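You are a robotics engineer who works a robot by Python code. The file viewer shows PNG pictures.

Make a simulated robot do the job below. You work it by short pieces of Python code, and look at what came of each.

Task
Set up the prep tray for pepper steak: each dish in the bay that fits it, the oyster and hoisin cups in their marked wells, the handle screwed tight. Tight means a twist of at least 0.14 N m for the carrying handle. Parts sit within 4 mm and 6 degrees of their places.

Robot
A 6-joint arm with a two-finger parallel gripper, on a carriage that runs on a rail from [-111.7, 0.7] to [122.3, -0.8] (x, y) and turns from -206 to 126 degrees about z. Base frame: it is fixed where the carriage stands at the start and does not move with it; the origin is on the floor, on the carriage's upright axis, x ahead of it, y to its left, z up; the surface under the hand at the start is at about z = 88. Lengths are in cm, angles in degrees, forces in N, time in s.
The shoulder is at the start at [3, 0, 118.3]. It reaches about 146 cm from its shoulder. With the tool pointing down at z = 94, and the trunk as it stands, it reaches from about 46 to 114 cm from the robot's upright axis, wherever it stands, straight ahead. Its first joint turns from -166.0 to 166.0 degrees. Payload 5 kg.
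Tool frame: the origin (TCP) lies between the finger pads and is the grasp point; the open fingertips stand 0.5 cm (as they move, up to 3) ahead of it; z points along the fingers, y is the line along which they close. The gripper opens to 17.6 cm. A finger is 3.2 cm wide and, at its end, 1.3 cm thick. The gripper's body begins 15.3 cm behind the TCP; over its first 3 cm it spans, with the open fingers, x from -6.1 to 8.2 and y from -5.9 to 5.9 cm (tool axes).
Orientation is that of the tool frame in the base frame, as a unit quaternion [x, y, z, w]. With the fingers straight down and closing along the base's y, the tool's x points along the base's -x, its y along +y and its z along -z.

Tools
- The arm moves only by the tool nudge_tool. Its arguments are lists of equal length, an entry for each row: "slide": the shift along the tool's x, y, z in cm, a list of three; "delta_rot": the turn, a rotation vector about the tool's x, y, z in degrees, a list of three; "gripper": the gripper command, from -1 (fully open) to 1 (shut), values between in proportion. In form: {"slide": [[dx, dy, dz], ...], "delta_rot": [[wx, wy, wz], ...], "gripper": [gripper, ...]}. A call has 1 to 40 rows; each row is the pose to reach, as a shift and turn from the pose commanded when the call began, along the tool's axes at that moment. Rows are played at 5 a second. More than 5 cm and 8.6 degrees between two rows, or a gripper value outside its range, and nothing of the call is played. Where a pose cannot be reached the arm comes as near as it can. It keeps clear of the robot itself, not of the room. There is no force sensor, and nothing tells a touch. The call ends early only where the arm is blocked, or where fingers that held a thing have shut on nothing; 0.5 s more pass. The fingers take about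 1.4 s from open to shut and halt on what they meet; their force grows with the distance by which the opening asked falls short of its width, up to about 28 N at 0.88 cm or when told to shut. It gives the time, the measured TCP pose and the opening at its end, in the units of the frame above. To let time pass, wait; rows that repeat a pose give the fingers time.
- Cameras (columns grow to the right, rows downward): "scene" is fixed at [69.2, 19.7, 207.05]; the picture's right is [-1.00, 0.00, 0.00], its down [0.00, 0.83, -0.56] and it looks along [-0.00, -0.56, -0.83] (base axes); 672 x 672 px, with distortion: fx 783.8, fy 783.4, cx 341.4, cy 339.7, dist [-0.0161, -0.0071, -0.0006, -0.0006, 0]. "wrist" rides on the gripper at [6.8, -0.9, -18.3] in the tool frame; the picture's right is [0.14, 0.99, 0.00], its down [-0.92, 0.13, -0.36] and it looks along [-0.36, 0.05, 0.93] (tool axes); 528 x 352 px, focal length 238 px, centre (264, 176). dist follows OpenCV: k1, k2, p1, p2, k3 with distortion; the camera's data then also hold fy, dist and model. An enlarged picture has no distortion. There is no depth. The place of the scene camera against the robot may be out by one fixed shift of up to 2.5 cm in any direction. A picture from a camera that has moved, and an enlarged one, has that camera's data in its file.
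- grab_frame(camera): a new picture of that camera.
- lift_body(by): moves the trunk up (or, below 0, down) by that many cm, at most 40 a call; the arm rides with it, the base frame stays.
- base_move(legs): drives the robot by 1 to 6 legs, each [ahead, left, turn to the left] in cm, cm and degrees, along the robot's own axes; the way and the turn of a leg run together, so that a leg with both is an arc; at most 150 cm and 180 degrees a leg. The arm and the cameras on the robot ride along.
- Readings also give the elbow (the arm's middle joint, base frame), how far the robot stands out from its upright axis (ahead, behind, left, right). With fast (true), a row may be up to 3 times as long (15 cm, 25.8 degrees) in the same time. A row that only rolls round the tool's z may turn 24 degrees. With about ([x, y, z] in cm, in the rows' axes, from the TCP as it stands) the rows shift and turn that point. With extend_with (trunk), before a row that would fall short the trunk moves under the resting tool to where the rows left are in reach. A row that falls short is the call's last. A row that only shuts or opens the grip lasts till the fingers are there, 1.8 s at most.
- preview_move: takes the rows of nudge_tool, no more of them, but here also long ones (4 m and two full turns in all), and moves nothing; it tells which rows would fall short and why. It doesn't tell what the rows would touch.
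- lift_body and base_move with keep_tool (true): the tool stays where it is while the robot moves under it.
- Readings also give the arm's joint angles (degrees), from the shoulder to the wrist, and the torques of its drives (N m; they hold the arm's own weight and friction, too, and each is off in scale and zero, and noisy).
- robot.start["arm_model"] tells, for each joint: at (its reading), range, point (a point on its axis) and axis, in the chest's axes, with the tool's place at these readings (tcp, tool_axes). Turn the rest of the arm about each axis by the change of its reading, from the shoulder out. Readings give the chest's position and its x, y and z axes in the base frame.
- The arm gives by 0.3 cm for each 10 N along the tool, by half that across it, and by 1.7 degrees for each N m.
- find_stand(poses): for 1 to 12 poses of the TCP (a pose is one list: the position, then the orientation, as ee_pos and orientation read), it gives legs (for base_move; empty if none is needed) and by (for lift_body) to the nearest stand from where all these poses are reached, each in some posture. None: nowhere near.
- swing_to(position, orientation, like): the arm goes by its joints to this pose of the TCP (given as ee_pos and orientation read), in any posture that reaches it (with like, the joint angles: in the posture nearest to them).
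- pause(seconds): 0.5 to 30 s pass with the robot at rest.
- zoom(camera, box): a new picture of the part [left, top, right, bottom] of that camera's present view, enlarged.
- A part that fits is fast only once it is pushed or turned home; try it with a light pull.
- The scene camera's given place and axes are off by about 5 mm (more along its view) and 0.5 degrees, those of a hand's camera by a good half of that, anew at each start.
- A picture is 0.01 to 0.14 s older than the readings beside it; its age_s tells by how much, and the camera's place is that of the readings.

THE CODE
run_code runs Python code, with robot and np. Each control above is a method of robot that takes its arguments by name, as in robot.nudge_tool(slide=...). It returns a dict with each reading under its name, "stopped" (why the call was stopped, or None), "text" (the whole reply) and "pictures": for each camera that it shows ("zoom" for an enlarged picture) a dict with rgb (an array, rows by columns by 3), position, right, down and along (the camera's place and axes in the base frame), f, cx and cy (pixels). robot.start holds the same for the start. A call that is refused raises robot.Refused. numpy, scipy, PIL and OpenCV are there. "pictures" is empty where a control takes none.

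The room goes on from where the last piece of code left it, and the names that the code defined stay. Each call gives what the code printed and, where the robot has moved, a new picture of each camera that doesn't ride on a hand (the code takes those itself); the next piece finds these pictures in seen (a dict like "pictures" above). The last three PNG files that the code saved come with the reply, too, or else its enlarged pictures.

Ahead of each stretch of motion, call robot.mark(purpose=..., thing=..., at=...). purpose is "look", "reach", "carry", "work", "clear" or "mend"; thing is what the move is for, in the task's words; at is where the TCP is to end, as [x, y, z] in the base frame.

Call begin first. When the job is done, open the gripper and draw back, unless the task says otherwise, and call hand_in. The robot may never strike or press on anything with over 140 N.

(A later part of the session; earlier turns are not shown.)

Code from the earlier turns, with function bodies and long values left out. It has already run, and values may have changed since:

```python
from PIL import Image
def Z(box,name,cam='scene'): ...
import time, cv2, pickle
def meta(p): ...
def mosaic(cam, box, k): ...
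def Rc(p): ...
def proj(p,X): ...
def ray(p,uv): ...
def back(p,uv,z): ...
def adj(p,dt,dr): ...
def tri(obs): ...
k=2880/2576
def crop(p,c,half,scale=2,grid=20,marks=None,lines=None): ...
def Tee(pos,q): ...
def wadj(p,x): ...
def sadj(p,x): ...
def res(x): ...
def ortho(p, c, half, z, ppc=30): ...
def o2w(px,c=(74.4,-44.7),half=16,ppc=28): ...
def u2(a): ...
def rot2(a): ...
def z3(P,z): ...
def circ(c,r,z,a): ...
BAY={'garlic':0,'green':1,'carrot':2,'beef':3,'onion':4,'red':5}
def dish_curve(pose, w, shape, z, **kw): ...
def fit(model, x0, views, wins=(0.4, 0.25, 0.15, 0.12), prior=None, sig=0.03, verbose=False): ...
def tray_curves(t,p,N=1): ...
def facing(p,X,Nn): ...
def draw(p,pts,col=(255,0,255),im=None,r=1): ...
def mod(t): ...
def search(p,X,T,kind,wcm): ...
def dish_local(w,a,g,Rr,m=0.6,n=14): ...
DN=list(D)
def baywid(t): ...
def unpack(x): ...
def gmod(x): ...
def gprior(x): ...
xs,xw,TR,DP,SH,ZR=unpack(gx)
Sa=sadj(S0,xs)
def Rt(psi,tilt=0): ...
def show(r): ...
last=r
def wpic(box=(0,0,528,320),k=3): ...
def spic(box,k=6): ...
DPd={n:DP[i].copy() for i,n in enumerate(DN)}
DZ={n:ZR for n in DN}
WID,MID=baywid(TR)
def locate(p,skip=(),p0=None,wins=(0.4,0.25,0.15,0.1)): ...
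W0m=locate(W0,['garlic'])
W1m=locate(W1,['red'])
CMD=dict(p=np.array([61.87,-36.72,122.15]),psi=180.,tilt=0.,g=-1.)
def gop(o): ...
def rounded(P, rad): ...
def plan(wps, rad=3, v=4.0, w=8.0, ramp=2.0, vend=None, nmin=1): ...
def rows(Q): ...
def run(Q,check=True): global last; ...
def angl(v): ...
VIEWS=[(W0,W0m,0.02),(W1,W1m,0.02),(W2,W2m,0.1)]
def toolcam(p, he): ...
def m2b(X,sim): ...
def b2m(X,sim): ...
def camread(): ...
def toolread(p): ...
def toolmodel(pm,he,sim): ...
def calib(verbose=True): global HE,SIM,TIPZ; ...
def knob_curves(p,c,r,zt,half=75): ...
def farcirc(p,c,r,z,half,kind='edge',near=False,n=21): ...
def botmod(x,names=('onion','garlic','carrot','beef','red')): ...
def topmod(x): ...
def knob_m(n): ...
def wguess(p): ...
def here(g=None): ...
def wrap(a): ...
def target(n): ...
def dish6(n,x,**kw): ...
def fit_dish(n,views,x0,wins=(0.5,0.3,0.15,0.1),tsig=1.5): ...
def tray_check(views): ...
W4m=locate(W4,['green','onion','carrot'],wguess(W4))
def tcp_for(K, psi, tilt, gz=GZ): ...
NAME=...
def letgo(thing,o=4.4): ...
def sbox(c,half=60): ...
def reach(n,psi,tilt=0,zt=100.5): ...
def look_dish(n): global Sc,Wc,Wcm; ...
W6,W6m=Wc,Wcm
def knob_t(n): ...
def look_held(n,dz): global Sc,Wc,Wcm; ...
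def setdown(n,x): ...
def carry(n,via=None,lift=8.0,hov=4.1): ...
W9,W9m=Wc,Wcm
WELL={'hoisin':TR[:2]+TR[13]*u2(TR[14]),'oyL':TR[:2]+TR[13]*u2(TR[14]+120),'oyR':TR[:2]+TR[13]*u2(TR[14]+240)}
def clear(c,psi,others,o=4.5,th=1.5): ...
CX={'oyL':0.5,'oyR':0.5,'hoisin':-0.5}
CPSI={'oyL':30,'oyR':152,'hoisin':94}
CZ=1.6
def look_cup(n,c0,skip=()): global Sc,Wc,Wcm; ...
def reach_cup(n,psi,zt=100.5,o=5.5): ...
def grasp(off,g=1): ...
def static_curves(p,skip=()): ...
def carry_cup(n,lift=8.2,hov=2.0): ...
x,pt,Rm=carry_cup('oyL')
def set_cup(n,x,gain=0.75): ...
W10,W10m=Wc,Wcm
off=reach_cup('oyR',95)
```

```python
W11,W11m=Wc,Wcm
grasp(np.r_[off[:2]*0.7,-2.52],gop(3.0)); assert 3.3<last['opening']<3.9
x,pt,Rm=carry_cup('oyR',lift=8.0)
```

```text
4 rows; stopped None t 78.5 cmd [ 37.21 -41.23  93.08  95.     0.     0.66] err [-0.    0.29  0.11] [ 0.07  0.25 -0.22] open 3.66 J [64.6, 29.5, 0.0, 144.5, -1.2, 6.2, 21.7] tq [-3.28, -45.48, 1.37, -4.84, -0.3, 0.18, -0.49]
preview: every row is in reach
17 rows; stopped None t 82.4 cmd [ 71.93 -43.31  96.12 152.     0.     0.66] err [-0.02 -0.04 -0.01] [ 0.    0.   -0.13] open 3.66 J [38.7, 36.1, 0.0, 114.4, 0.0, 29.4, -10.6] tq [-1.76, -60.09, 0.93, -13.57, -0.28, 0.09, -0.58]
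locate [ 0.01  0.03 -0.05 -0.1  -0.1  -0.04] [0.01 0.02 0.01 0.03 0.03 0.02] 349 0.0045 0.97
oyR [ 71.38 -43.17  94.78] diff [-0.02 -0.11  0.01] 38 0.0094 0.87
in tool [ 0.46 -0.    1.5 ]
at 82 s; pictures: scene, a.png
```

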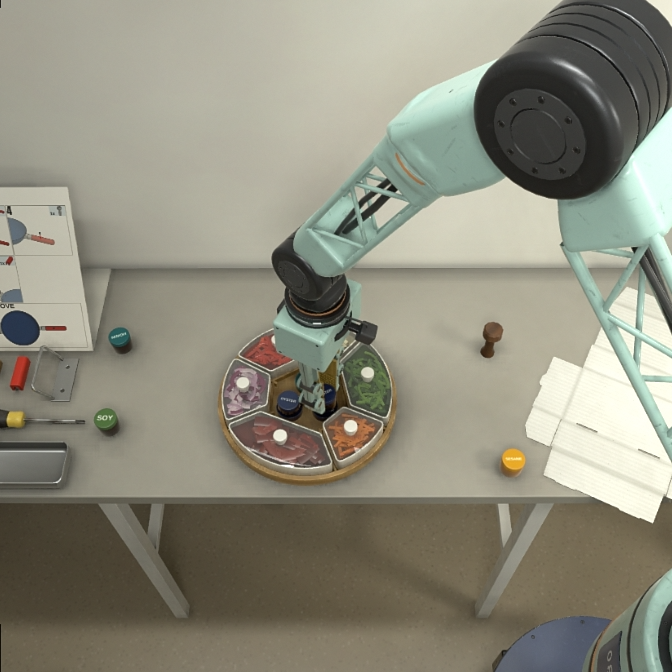

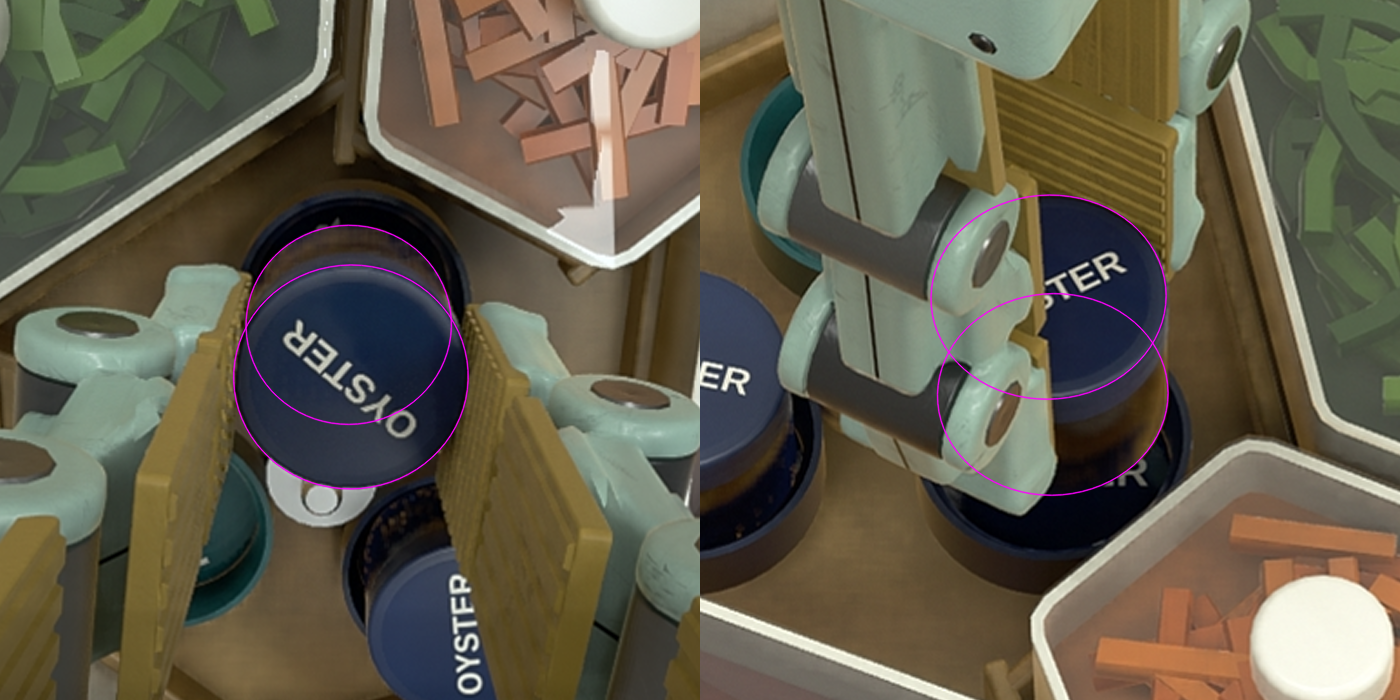

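```python
set_cup('oyR',x); W12,W12m=Wc,Wcm
letgo(NAME['oyR'],4.35)
off=reach_cup('hoisin',152)
```

```text
5 rows; stopped None t 83.7 cmd [ 71.94 -43.22  94.06 152.     0.     0.66] err [-0.01  0.    0.02] [ 0.03  0.11 -0.13] open 3.66 J [38.5, 37.7, 0.0, 114.8, -0.1, 27.5, -10.3] tq [-2.9, -60.36, 1.09, -13.86, -0.23, -0.06, -0.63]
locate [-0.03  0.06 -0.09 -0.13 -0.11 -0.02] [0.01 0.01 0.01 0.03 0.03 0.02] 345 0.0045 0.97
oyR [ 71.44 -43.    92.76] diff [ 0.04  0.05 -0.01] 38 0.0051 0.84
in tool [ 0.47 -0.    1.49]
he [-0.28 -0.1   0.07 -0.45  0.06  0.14] sim [ 0.1  -0.03 -0.25 -0.03 -0.02 -0.08  0.57] tip [0.49 2.99] cost 47.5
1 rows; stopped None t 84.3 cmd [ 71.94 -43.22  94.06 152.     0.     0.51] err [-0.02  0.01  0.01] [ 0.    0.   -0.13] open 4.36 J [38.5, 37.7, 0.0, 114.8, -0.1, 27.4, -10.4] tq [-2.44, -62.34, 1.61, -11.93, -0.11, -0.09, -0.49]
preview: every row is in reach
14 rows; stopped None t 87.7 cmd [107.77 -56.85  95.44 152.     0.     0.38] err [-0.18 -0.13 -0.03] [ 0.25  0.06 -0.24] open 5.56 J [32.4, 65.2, 0.0, 46.1, 0.1, 68.9, -4.3] tq [-2.75, -90.5, 3.33, -21.55, -0.22, 0.06, -0.64]
numpy/_core/fromnumeric.py:3860: RuntimeWarning: Mean of empty slice.
  return _methods._mean(a, axis=axis, dtype=dtype,
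numpy/_core/_methods.py:144: RuntimeWarning: invalid value encountered in scalar divide
  ret = ret.dtype.type(ret / rcount)
code10:55: RuntimeWarning: Mean of empty slice.
  return x,dict(n=len(r),med=float(np.median(abs(r)).round(4)),inl=float((abs(r)<0.05).mean().round(2)),so=so)
locate [0. 0. 0. 0. 0. 0.] [0.4 0.4 0.4 0.4 0.4 0.4] 0 nan nan
hoisin [107.89 -56.88  91.62] diff [-0.05  0.05  0.05] 37 0.0072 1.0
in tool [-0.49  0.24  3.9 ]
off [ 0.1   0.23 -2.3 ]
at 88 s; pictures: scene, a.png
```

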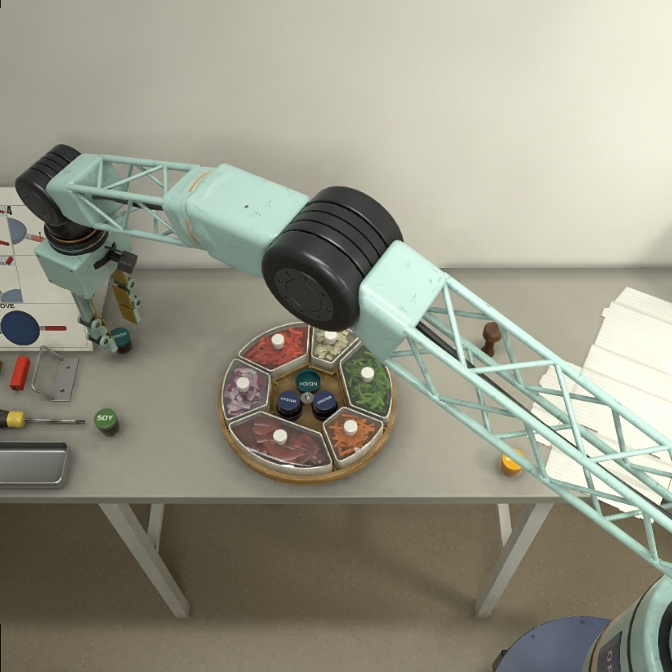

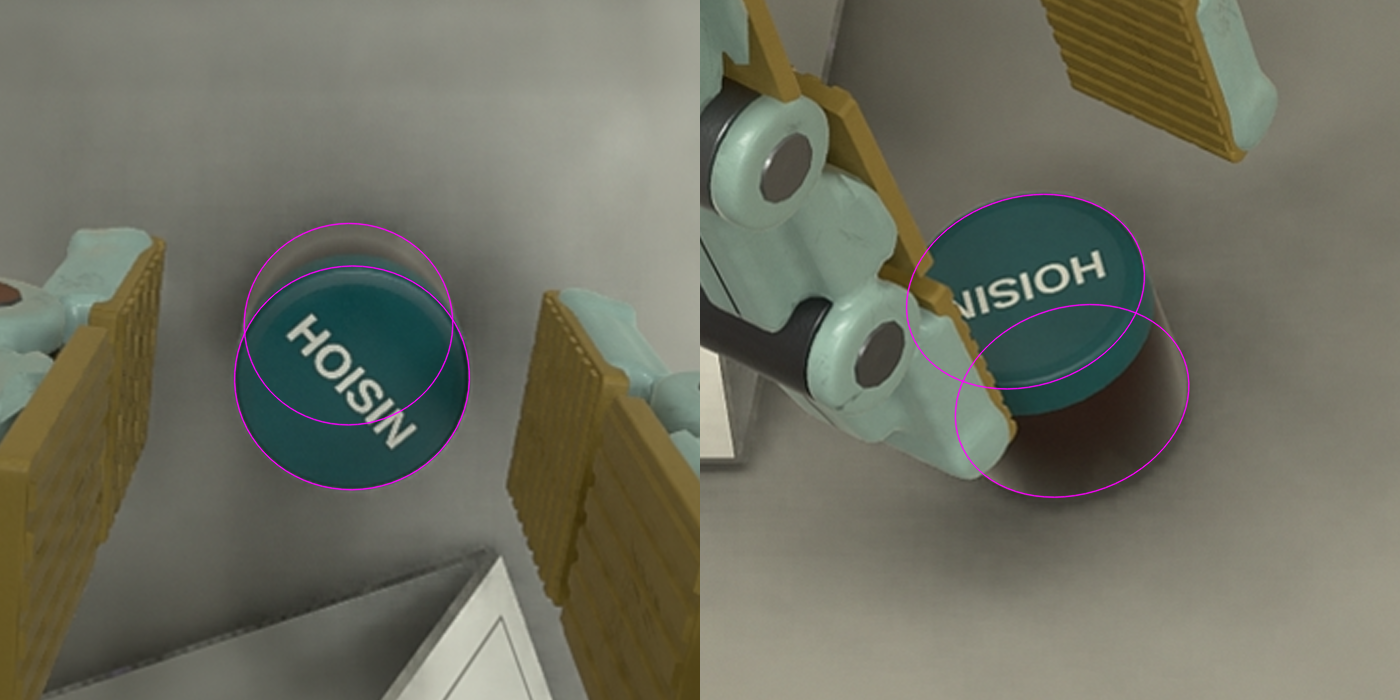

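```python
grasp(np.r_[off[:2]*0.7,-2.42],gop(3.0)); assert 3.3<last['opening']<3.9
x,pt,Rm=carry_cup('hoisin',lift=8.2)
```

```text
4 rows; stopped None t 89.3 cmd [107.84 -56.69  93.02 152.     0.     0.66] err [-0.   -0.23 -0.11] [ 0.25  0.06 -0.24] open 3.72 J [32.2, 66.2, 0.0, 46.7, 0.1, 67.2, -4.2] tq [-2.81, -90.19, 0.9, -21.89, -0.18, 0.0, -0.47]
preview: every row is in reach
17 rows; stopped None t 93.2 cmd [ 74.4  -47.77  96.13  94.     0.     0.66] err [0.03 0.09 0.06] [-0.08 -0.08 -0.19] open 3.72 J [40.1, 38.7, 0.0, 107.8, 0.0, 33.4, 45.9] tq [-2.37, -63.79, 2.08, -14.71, -0.2, 0.12, -0.72]
locate [ 0.02 -0.03 -0.02 -0.01  0.03 -0.03] [0.02 0.02 0.01 0.04 0.04 0.02] 270 0.0045 0.99
hoisin [ 74.4  -48.21  94.81] diff [0.06 0.01 0.04] 42 0.0165 0.98
in tool [-0.49  0.01  1.53]
at 93 s; pictures: scene, a.png
```

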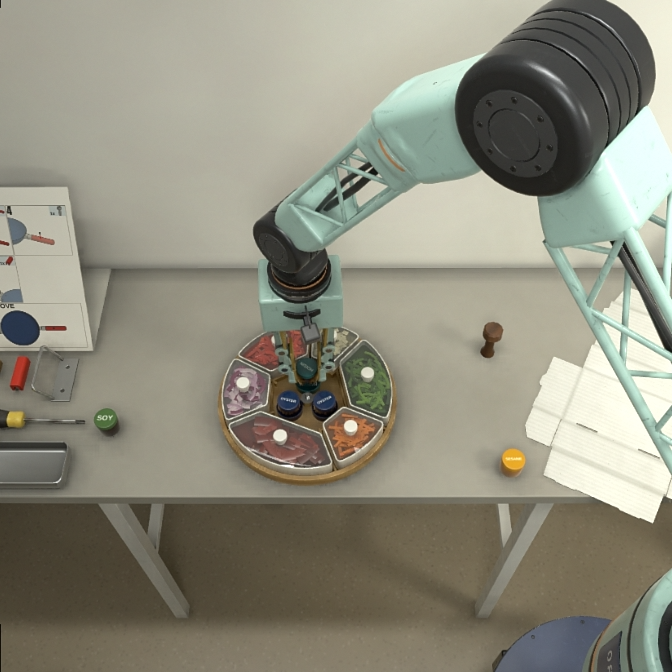

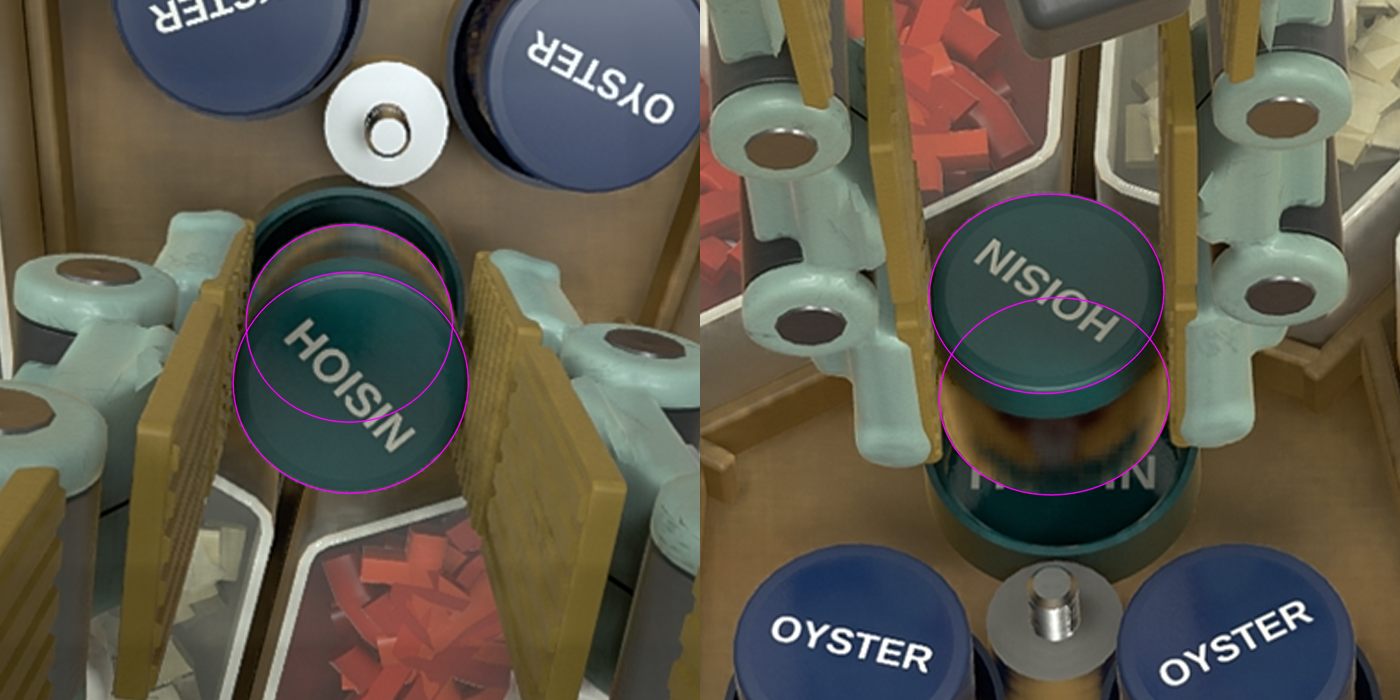

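```python
set_cup('hoisin',x); W13,W13m=Wc,Wcm
SV=[Sa,W0m,W1m,W4m,W9m,W10m,W12m,W13m]
xb,inf=fit(lambda x:[(p,*circ(x,x[3],x[2],np.arange(0,360,10.)),'edge') for p in SV],np.r_[TR[:2],90.44,1.1],None,wins=(0.15,0.1,0.07)); print('boss',xb.round(3),inf['n'],inf['med'],inf['inl'])
xt,inf=fit(lambda x:[(p,*circ(xb,x[1],x[0],np.arange(0,360,20.)),'edge') for p in SV],[91.7,0.29],None,wins=(0.08,0.06)); print('stud top',xt.round(3),inf['n'],inf['med'],inf['inl'])
def wzoom(pm,X,k=6):
    u=proj(pm,X)[0]; u=(u-[pm['cx'],pm['cy']])/pm['f']*238.3+[264,176]
    l=int(np.clip(u[0]-44,0,440)); t=int(np.clip(u[1]-55,0,240)); p=wpic((l,t,l+88,t+110),6)
    p.update({a:pm[a] for a in('position','right','down','along')}); return p
Wz=wzoom(W13m,np.r_[xb[:2],91])
def view(p,X,cm=3,size=600,lines=None):
    ppc=p['f']/((np.array(X)-p['position'])@Rc(p)[2]); hf=int(ppc*cm)
    return cv2.resize(crop(p,proj(p,X)[0],hf,size/2/hf,grid=0,lines=None if lines is None else [proj(p,L) for L in lines]),(size,size))
Image.fromarray(np.hstack([view(p,np.r_[xb[:2],91],1.5) for p in (Sc,Wz,W0m)])).save('b.png')
Hs=sadj(spic((440,285,552,397),6),xs)
h0=tri([(Sa,np.array((2220,400))*k),(W0m,np.array((452,250)))])[0]; print(h0)
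xh,inf=fit(lambda x:[farcirc(p,x,x[3],x[2],85) for p in (Hs,W0m)],np.r_[h0[:2],h0[2]-0.3,1.65],None,wins=(0.3,0.2,0.1)); print('head',xh.round(2),inf['n'],inf['med'],inf['inl'])
xf,inf=fit(lambda x:[farcirc(p,x,x[3],x[2],85,near=True) for p in (Hs,W0m,W6m)],np.r_[xh[:2],88.05,1.2],None,wins=(0.3,0.2,0.1)); print('foot',xf.round(2),inf['n'],inf['med'],inf['inl'])
A=np.arange(0,361,5.); LL=[circ(xh,xh[3],xh[2],A)[0],circ(xf,xf[3],xf[2],A)[0],circ(xh,xh[3],xh[2]-1.6,A)[0]]
Image.fromarray(np.hstack([view(p,np.r_[xh[:2],91.5],4,lines=LL) for p in (Hs,W0m,W11m)])).save('c.png')
```

```text
5 rows; stopped None t 94.4 cmd [ 74.36 -47.77  94.04  94.     0.     0.66] err [ 0.12  0.07 -0.1 ] [-0.08 -0.08 -0.19] open 3.72 J [40.1, 40.1, 0.0, 108.3, 0.1, 31.5, 45.8] tq [-3.68, -65.08, 1.36, -14.63, -0.12, 0.09, -0.46]
locate [-0.07 -0.01  0.02 -0.02  0.03  0.02] [0.02 0.01 0.01 0.04 0.03 0.02] 269 0.0041 0.98
hoisin [ 74.33 -48.21  92.77] diff [-0.01  0.01  0.  ] 41 0.0125 0.95
in tool [-0.47  0.01  1.48]
he [-0.28 -0.11  0.07 -0.45  0.06  0.14] sim [ 0.1  -0.03 -0.25 -0.02 -0.03 -0.08  0.58] tip [0.49 2.98] cost 49.4
boss [ 74.368 -44.795  90.443   1.102] 264 0.0049 1.0
stud top [91.625  0.295] 140 0.0053 1.0
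[ 42.34561735 -55.52185509  94.93901481]
head [ 42.4  -55.3   95.2    1.66] 42 0.0216 1.0
foot [ 42.39 -55.32  88.03   1.24] 63 0.0022 1.0
at 94 s; pictures: scene, a.png, b.png, c.png
```

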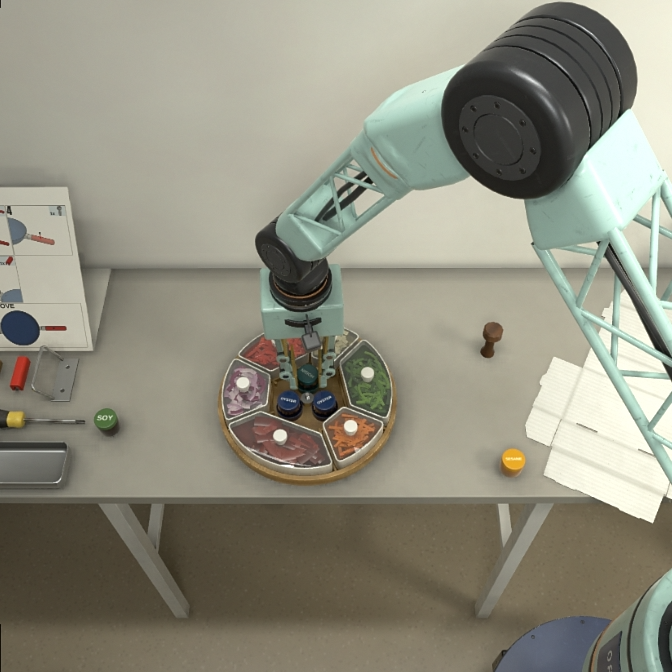

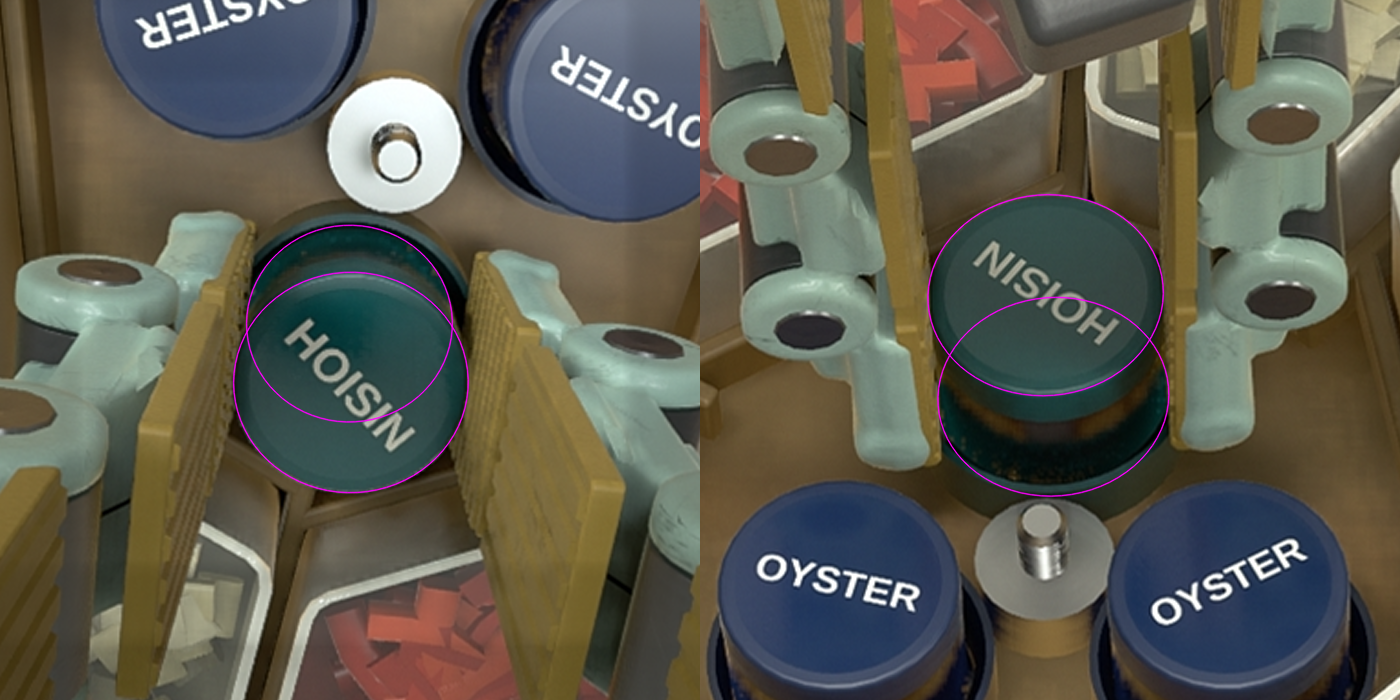

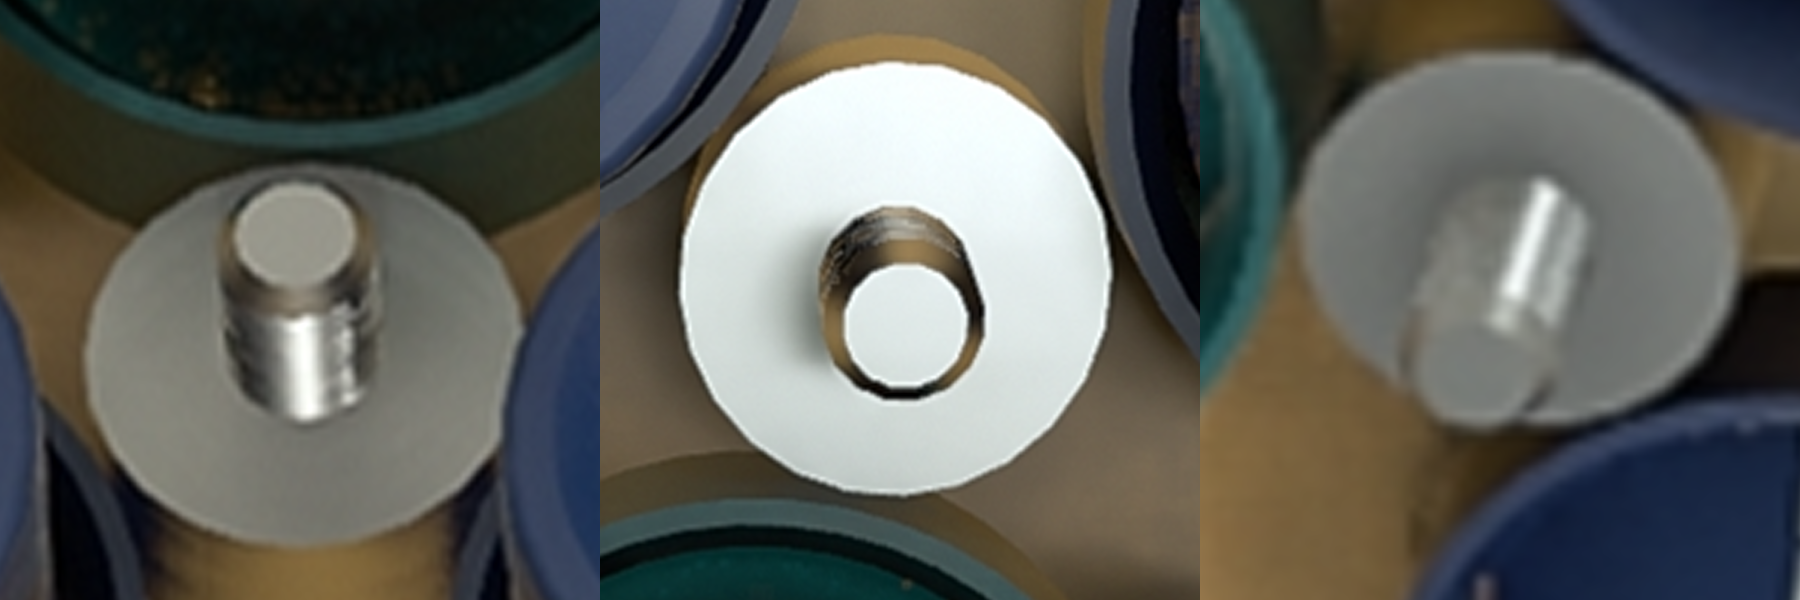

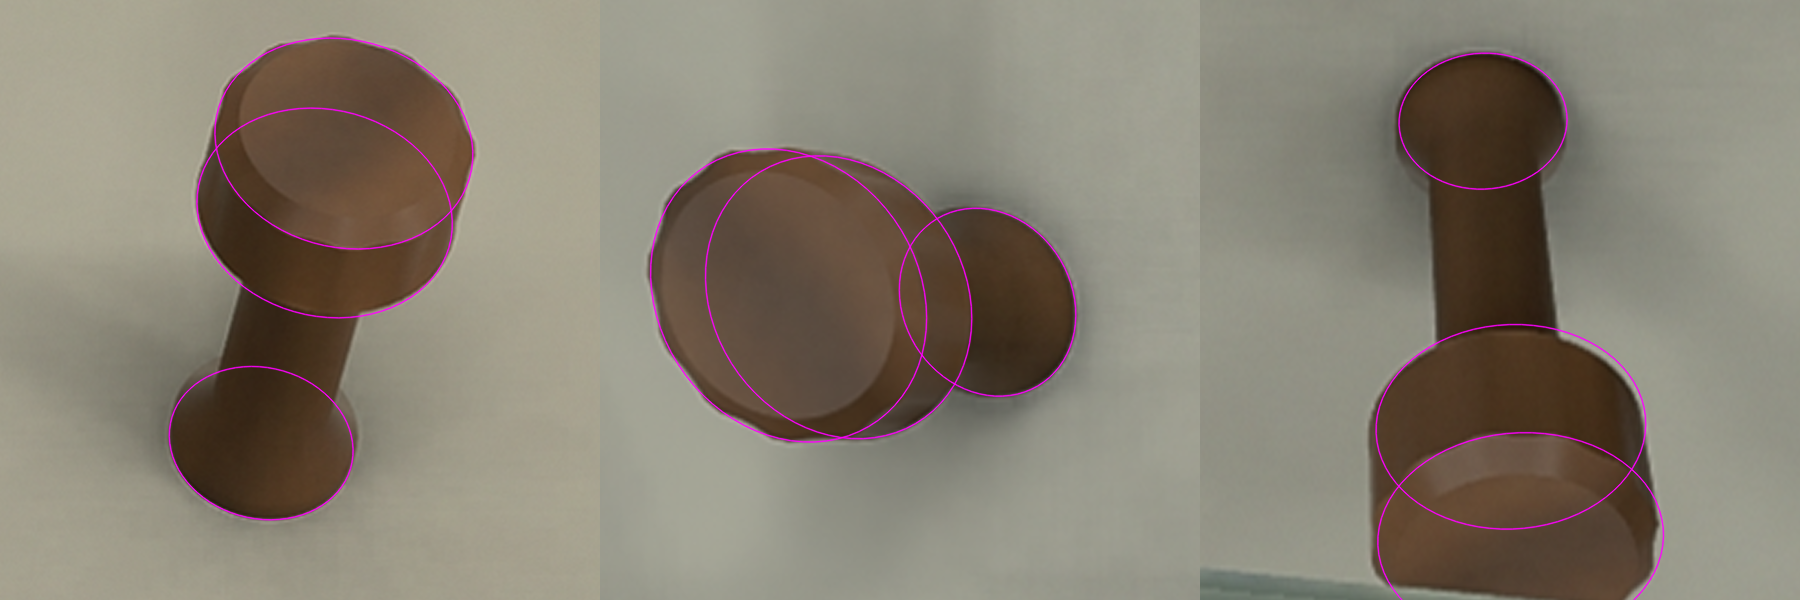

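```python
letgo(NAME['hoisin'],4.35)
HF=np.array([42.39,-55.32,88.03]); HZ=8.3   # TCP above the handle's foot
G=m2b(HF+[0,0,HZ],SIM)[0]; h=here()
robot.mark(purpose='reach',thing='carrying handle',at=G.tolist())
run(plan([(h[0],h[1],101,h[3],0,h[5]),(G[0],G[1],102,200,0,gop(5.3)),(G[0],G[1],G[2]+3.1,200,0,gop(5.3))],rad=2.7,v=4))
def hcurves(p,x):
    # x: foot centre (3), head centre xy
    return [farcirc(p,x[:2],1.24,x[2],70 if p['cam']=='scene' else 55,near=True),farcirc(p,x[3:5],1.66,x[2]+7.17,85 if p['cam']=='scene' else 75)]
def look_handle(f0,zs=0.3,loc=True):
    global Wc,Wcm,Sc,Wz
    Wc=wpic((40,0,490,320),3); Sc=sadj(spic(sbox(f0+[0,0,3],56),6),xs); Wcm=locate(Wc,(),wguess(Wc),wins=(0.25,0.15,0.1)) if loc else wguess(Wc)
    Wz=wzoom(Wcm,f0+[0,0,5])
    x,inf=fit(lambda x:hcurves(Sc,x)+hcurves(Wz,x),np.r_[f0,f0[:2]],None,wins=(0.3,0.2,0.1),prior=lambda x:np.r_[(x[2]-f0[2])/zs,(x[3:5]-x[:2])/0.15])
    print('handle',x.round(2),'diff',(x[:3]-f0).round(2),'lean',(x[3:]-x[:2]).round(2),inf['n'],inf['med'],inf['inl'])
    pt,Rm=toolmodel(Wcm,HE,SIM); print('tool',pt.round(2),'foot in tool',(Rm.T@(x[:3]-pt)).round(2),'head in tool',(Rm.T@(np.r_[x[3:],x[2]+7.17]-pt)).round(2))
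    A=np.arange(0,361,5.); LL=[circ(x,1.24,x[2],A)[0],circ(x[3:],1.66,x[2]+7.17,A)[0]]
    ims=[view(p,x[:3]+[0,0,3.5],4.5,700,LL) for p in (Wz,Sc)]
    Image.fromarray((255*(np.hstack(ims)/255.)**0.7).astype(np.uint8)).save('a.png')
    return x,pt,Rm
x,pt,Rm=look_handle(HF,0.02); off=np.r_[x[3:],x[2]+6.3]-(pt+Rm@[0,0,HZ-6.3]); print(off)
```

```text
1 rows; stopped None t 95.2 cmd [ 74.36 -47.77  94.04  94.     0.     0.51] err [ 0.07  0.07 -0.09] [-0.08 -0.08 -0.19] open 4.3 J [40.1, 40.2, 0.0, 108.3, 0.1, 31.4, 45.8] tq [-3.22, -64.49, 0.82, -13.76, -0.17, 0.04, -0.42]
preview: every row is in reach
17 rows; stopped None t 99.0 cmd [ 42.29 -55.36  99.2  200.     0.     0.4 ] err [ 0.19  0.11 -0.19] [ 0.27 -0.19  0.04] open 5.19 J [66.2, 29.4, 0.0, 124.6, 0.5, 26.2, -86.7] tq [-2.93, -53.57, 0.47, -11.9, -0.08, 0.09, -0.8]
locate [ 0.07 -0.1   0.05  0.08  0.07  0.11] [0.21 0.16 0.11 0.19 0.27 0.22] 59 0.0048 0.98
handle [ 42.42 -55.33  88.03  42.44 -55.32] diff [ 0.03 -0.01 -0.  ] lean [0.02 0.01] 81 0.0148 0.93
tool [ 42.55 -55.31  99.27] foot in tool [ 0.16 -0.04 11.24] head in tool [0.12 0.01 4.07]
[-0.11347524 -0.02343739 -2.94433313]
at 99 s; pictures: scene, a.png
```

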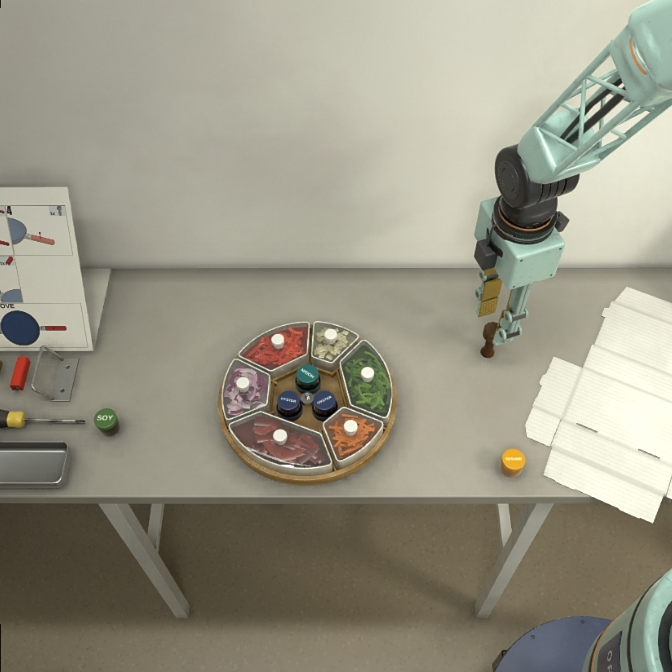

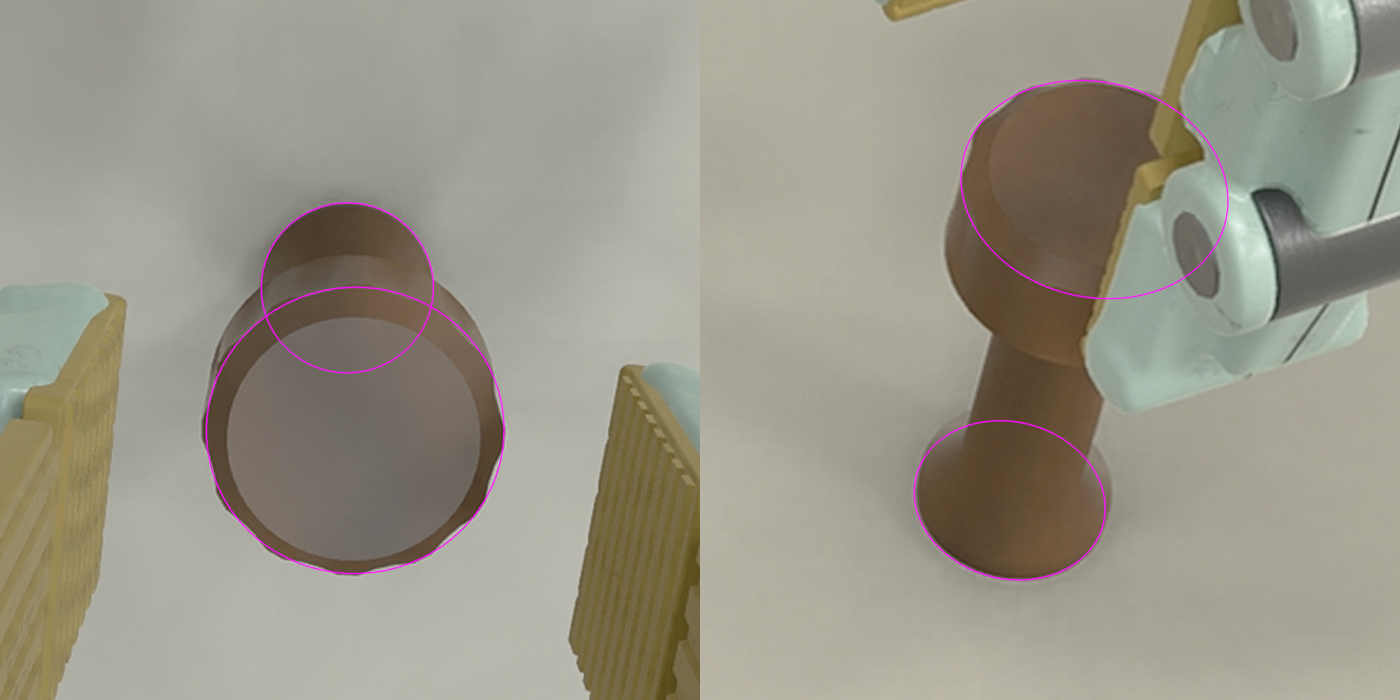

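```python
grasp(np.r_[off[:2]*0.4,-3.02],gop(2.8)); assert 3.0<last['opening']<3.6
ST=xb[:3].copy(); h=here(); G=m2b(ST+[0,0,HZ],SIM)[0]
robot.mark(purpose='carry',thing='carrying handle',at=(G+[0,0,0.6]).tolist())
run(plan([(h[0],h[1],h[2]+8.4,200,0,h[5]),(G[0],G[1],h[2]+8.4,305,0,h[5]),(G[0],G[1],G[2]+2.9,305,0,h[5])],rad=2.4,v=3.4,ramp=2.5))
x,pt,Rm=look_handle(ST+[0,0,2.9],0.1)
```

```text
5 rows; stopped None t 100.9 cmd [ 42.24 -55.37  96.18 200.     0.     0.68] err [ 0.14  0.03 -0.03] [ 0.21  0.15 -0.19] open 3.35 J [66.3, 31.8, 0.0, 125.4, 0.2, 23.0, -86.4] tq [-3.19, -53.88, 1.45, -11.02, -0.38, 0.05, -0.55]
preview: every row is in reach
19 rows; stopped None t 105.6 cmd [ 74.46 -44.82 101.44 305.     0.     0.68] err [ 0.01  0.17 -0.04] [-0.   -0.   -0.13] open 3.35 J [38.2, 34.1, 0.0, 109.1, 0.0, 36.8, -163.3] tq [-2.73, -60.8, 2.14, -14.96, -0.24, 0.01, -0.57]
locate [ 0.02 -0.06 -0.04 -0.03 -0.02  0.  ] [0.02 0.02 0.01 0.04 0.04 0.02] 359 0.0076 0.96
handle [ 74.37 -44.68  93.17  74.34 -44.67] diff [ 0.    0.11 -0.18] lean [-0.04  0.01] 79 0.0129 0.91
tool [ 74.38 -44.76 101.49] foot in tool [-0.07 -0.03  8.32] head in tool [-0.1  -0.01  1.15]
at 106 s; pictures: scene, a.png
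```

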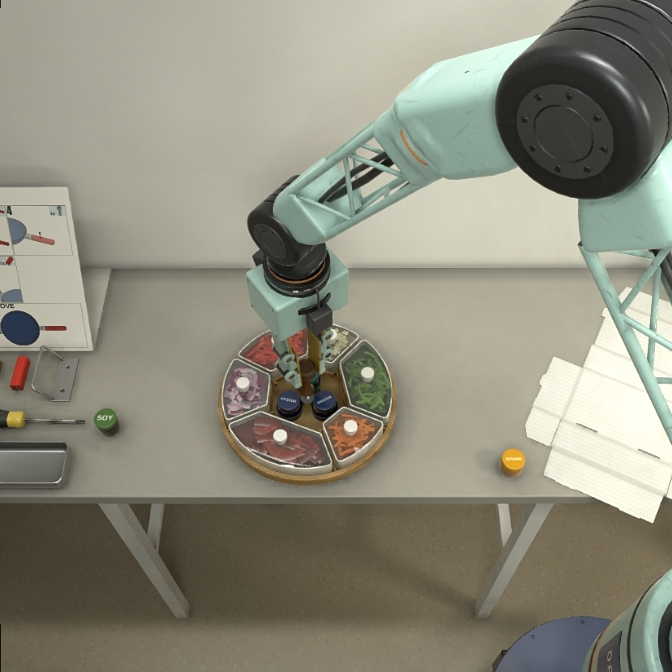

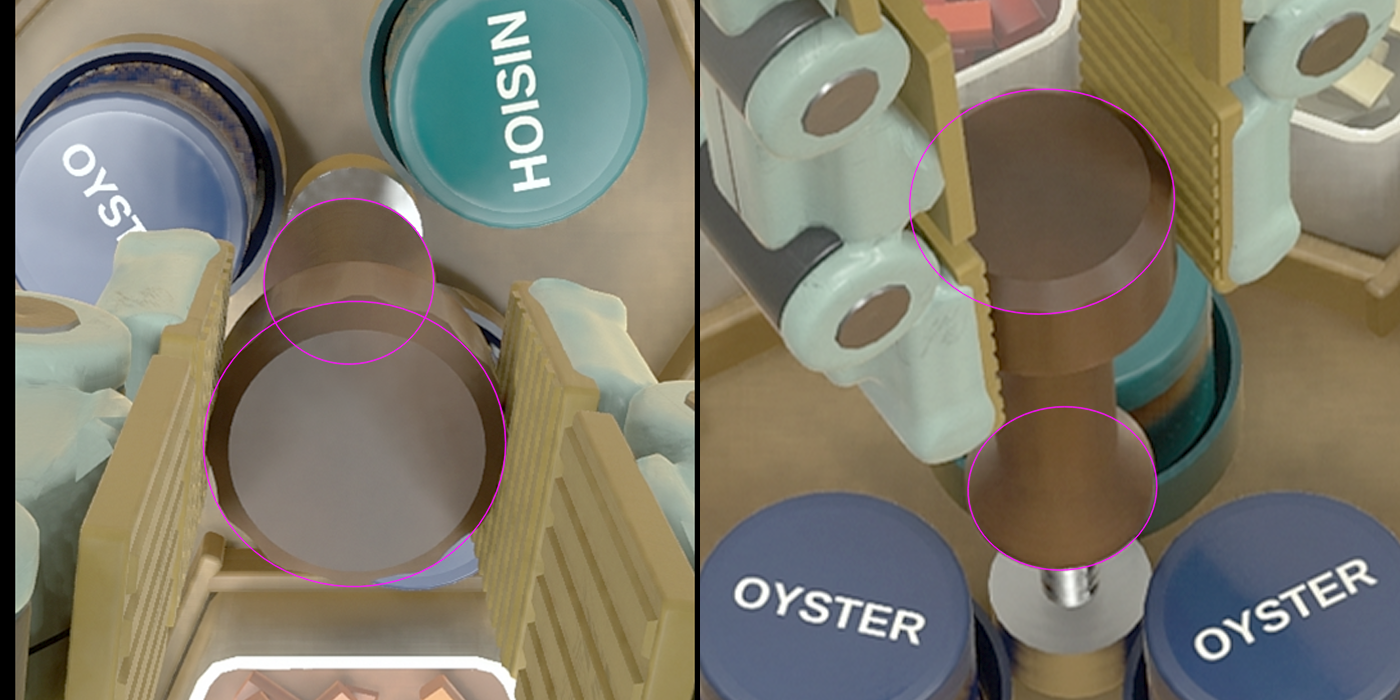

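```python
y,inf=fit(lambda y:[(p,*circ(y,y[3],y[2],np.arange(0,360,10.)),'edge') for p in (Wz,Sc)],np.r_[x[:2],x[2]+7.35,1.38],None,wins=(0.15,0.1,0.07)); print('flat top',y.round(3),y[2]-x[2],inf['n'],inf['med'],inf['inl'])
y2,inf=fit(lambda y:[hcurves(p,np.r_[y,0,0])[0] for p in (Wz,Sc)],x[:3],None,wins=(0.15,0.1)); print('foot',y2.round(3),inf['n'],inf['med'],inf['inl'])
```

```text
flat top [ 74.351 -44.714 100.633   1.392] 7.465860216804558 61 0.0062 0.92
foot [ 74.374 -44.682  93.176] 42 0.0104 0.95
at 106 s; pictures: none, as the robot has not moved
```

```python
def hcurves(p,x):
    return [farcirc(p,x[:2],1.24,x[2],70 if p['cam']=='scene' else 55,near=True),(p,*circ(x[3:5],1.39,x[2]+7.44,np.arange(0,360,10.)),'edge')]
def look_handle(f0,zs=0.3,wins=(0.2,0.12,0.08)):
    global Wc,Wcm,Sc,Wz
    Wc=wpic((40,0,490,320),3); Sc=sadj(spic(sbox(f0+[0,0,3],56),6),xs); Wcm=locate(Wc,(),wguess(Wc),wins=(0.25,0.15,0.1))
    Wz=wzoom(Wcm,f0+[0,0,5])
    x,inf=fit(lambda x:hcurves(Sc,x)+hcurves(Wz,x),np.r_[f0,f0[:2]],None,wins=wins,prior=lambda x:np.r_[(x[2]-f0[2])/zs,(x[3:5]-x[:2])/0.15])
    print('handle',x.round(2),'from seat',(x[:3]-ST).round(2),'lean',(x[3:]-x[:2]).round(2),inf['n'],inf['med'],inf['inl'])
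    pt,Rm=toolmodel(Wcm,HE,SIM); print('tool',pt.round(2),'foot in tool',(Rm.T@(x[:3]-pt)).round(2),'head in tool',(Rm.T@(np.r_[x[3:],x[2]+7.44]-pt)).round(2))
    A=np.arange(0,361,5.); LL=[circ(x,1.24,x[2],A)[0],circ(x[3:],1.39,x[2]+7.44,A)[0]]
    ims=[view(p,x[:3]+[0,0,3.5],4.5,700,LL) for p in (Wz,Sc)]
    Image.fromarray((255*(np.hstack(ims)/255.)**0.7).astype(np.uint8)).save('a.png')
    return x,pt,Rm
h=here()
run(plan([(h[0],h[1]-0.08,h[2]-0.4,305,0,h[5]),(h[0],h[1]-0.08,h[2]-2.0,305,0,h[5])],rad=0.2,v=0.6,ramp=2),False)
x,pt,Rm=look_handle(np.r_[ST[:2],91.25],0.3)
```

```text
6 rows; stopped None t 107.0 cmd [ 74.46 -44.9   99.44 305.     0.     0.68] err [0.03 0.   0.11] [ 0.15  0.05 -0.03] open 3.35 J [38.5, 35.4, 0.0, 109.4, 0.3, 35.3, -163.7] tq [-1.57, -58.32, 2.25, -14.71, -0.57, -0.19, -0.38]
locate [-0.    0.   -0.01 -0.04  0.   -0.02] [0.02 0.02 0.01 0.03 0.04 0.02] 367 0.007 0.95
handle [ 74.34 -44.85  91.37  74.31 -44.91] from seat [-0.03 -0.06  0.92] lean [-0.03 -0.05] 101 0.005 0.96
tool [ 74.35 -44.96  99.69] foot in tool [-0.07 -0.04  8.33] head in tool [-0.06  0.    0.89]
at 107 s; pictures: scene, a.png
```

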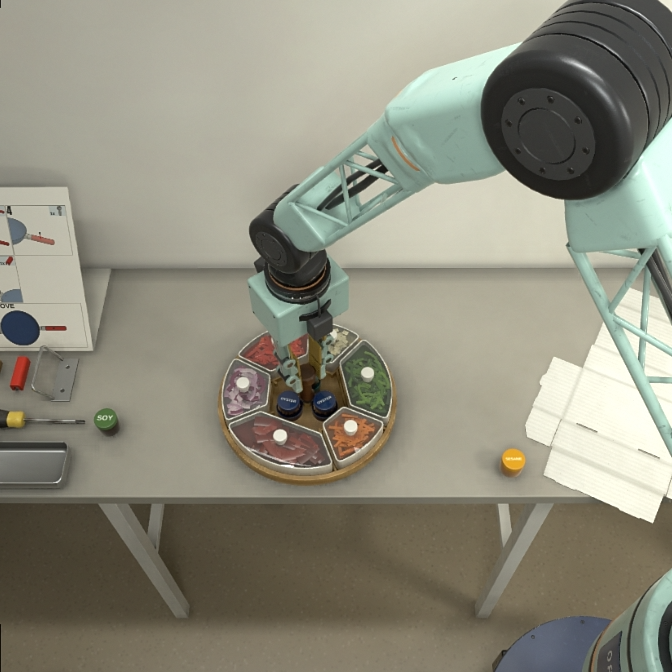

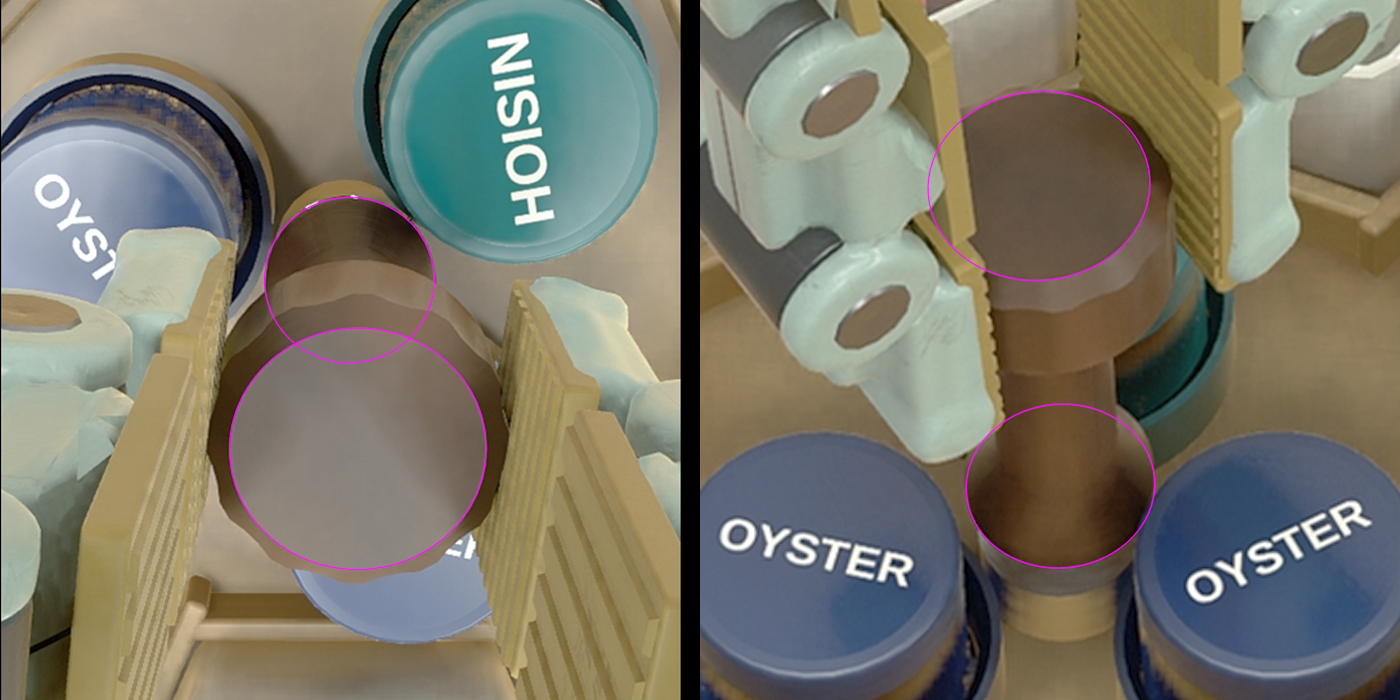

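```python
CC=np.array([74.46,-44.80]); HX=-0.06
def screw(dpsi,dz,w=16,g=None,ramp=1.5):
    h=here(); g=h[5] if g is None else g
    Q=plan([(h[0],h[1],h[2]+dz,h[3]+dpsi,0,g)],v=1,w=w,ramp=ramp)
    want=CC-HX*u2(Q[:,3]); e0=h[:2]-(CC-HX*u2(h[3])); f=np.clip(1-np.arange(1,len(Q)+1)/2.,0,1)
    Q[:,:2]=want+f[:,None]*e0
    return Q
def rows(Q):
    R0=Rt(CMD['psi'],CMD['tilt']); dr=[]
    for q in Q:
        if abs(q[4])<1e-9 and abs(CMD['tilt'])<1e-9: dr.append([0.,0.,round(float(CMD['psi']-q[3]),4)])
        else: dr.append(np.degrees((R0.inv()*Rt(q[3],q[4])).as_rotvec()).round(4).tolist())
    return dict(slide=[R0.inv().apply(q[:3]-CMD['p']).round(4).tolist() for q in Q],delta_rot=dr,gripper=[float(np.clip(q[5],-1,1)) for q in Q])
def tray_moved():
    Sx=sadj(spic((210,290,420,490),4),xs)
    def md(x):
        o=[(Sx,*circ(TR[:2]+x[:2],TR[4],TR[2]+TR[17],np.arange(0,180,5.)),'edge')]
        for n in DN: o.append((Sx,*dish_curve(np.r_[TR[:2]+x[:2]+rot2(x[2])@(DPd[n][:2]-TR[:2]),DPd[n][2]+x[2]],WID[BAY[n]],SH,92.82),'wout'))
        return o
    y,inf=fit(md,np.zeros(3),None,wins=(0.6,0.3,0.15,0.1)); print('tray moved',y.round(2),inf['n'],inf['med'],inf['inl']); return y
robot.mark(purpose='work',thing='carrying handle',at=m2b(ST+[0,0,HZ],SIM)[0].tolist())
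run(screw(-120,-0.08))
x,pt,Rm=look_handle(np.r_[ST[:2],91.28],0.3); tray_moved()
```

```text
preview: every row is in reach
10 rows; stopped None t 109.5 cmd [ 74.4  -44.81  99.36 185.     0.     0.68] err [-0.03 -0.    0.03] [-0.23 -0.01  0.16] open 3.35 J [38.3, 35.4, 0.0, 109.8, -0.2, 34.7, -43.4] tq [-2.18, -60.6, 1.23, -14.73, 0.01, -0.06, -0.67]
locate [ 0.02  0.   -0.05  0.11 -0.08  0.03] [0.02 0.02 0.01 0.04 0.03 0.01] 352 0.0055 0.97
handle [ 74.41 -44.8   91.19  74.34 -44.78] from seat [ 0.04 -0.01  0.75] lean [-0.07  0.02] 81 0.0054 0.98
tool [ 74.29 -44.79  99.51] foot in tool [-0.11 -0.01  8.32] head in tool [-0.05  0.    0.88]
tray moved [ 0.01 -0.01  0.02] 396 0.0034 0.99
at 109 s; pictures: scene, a.png
```

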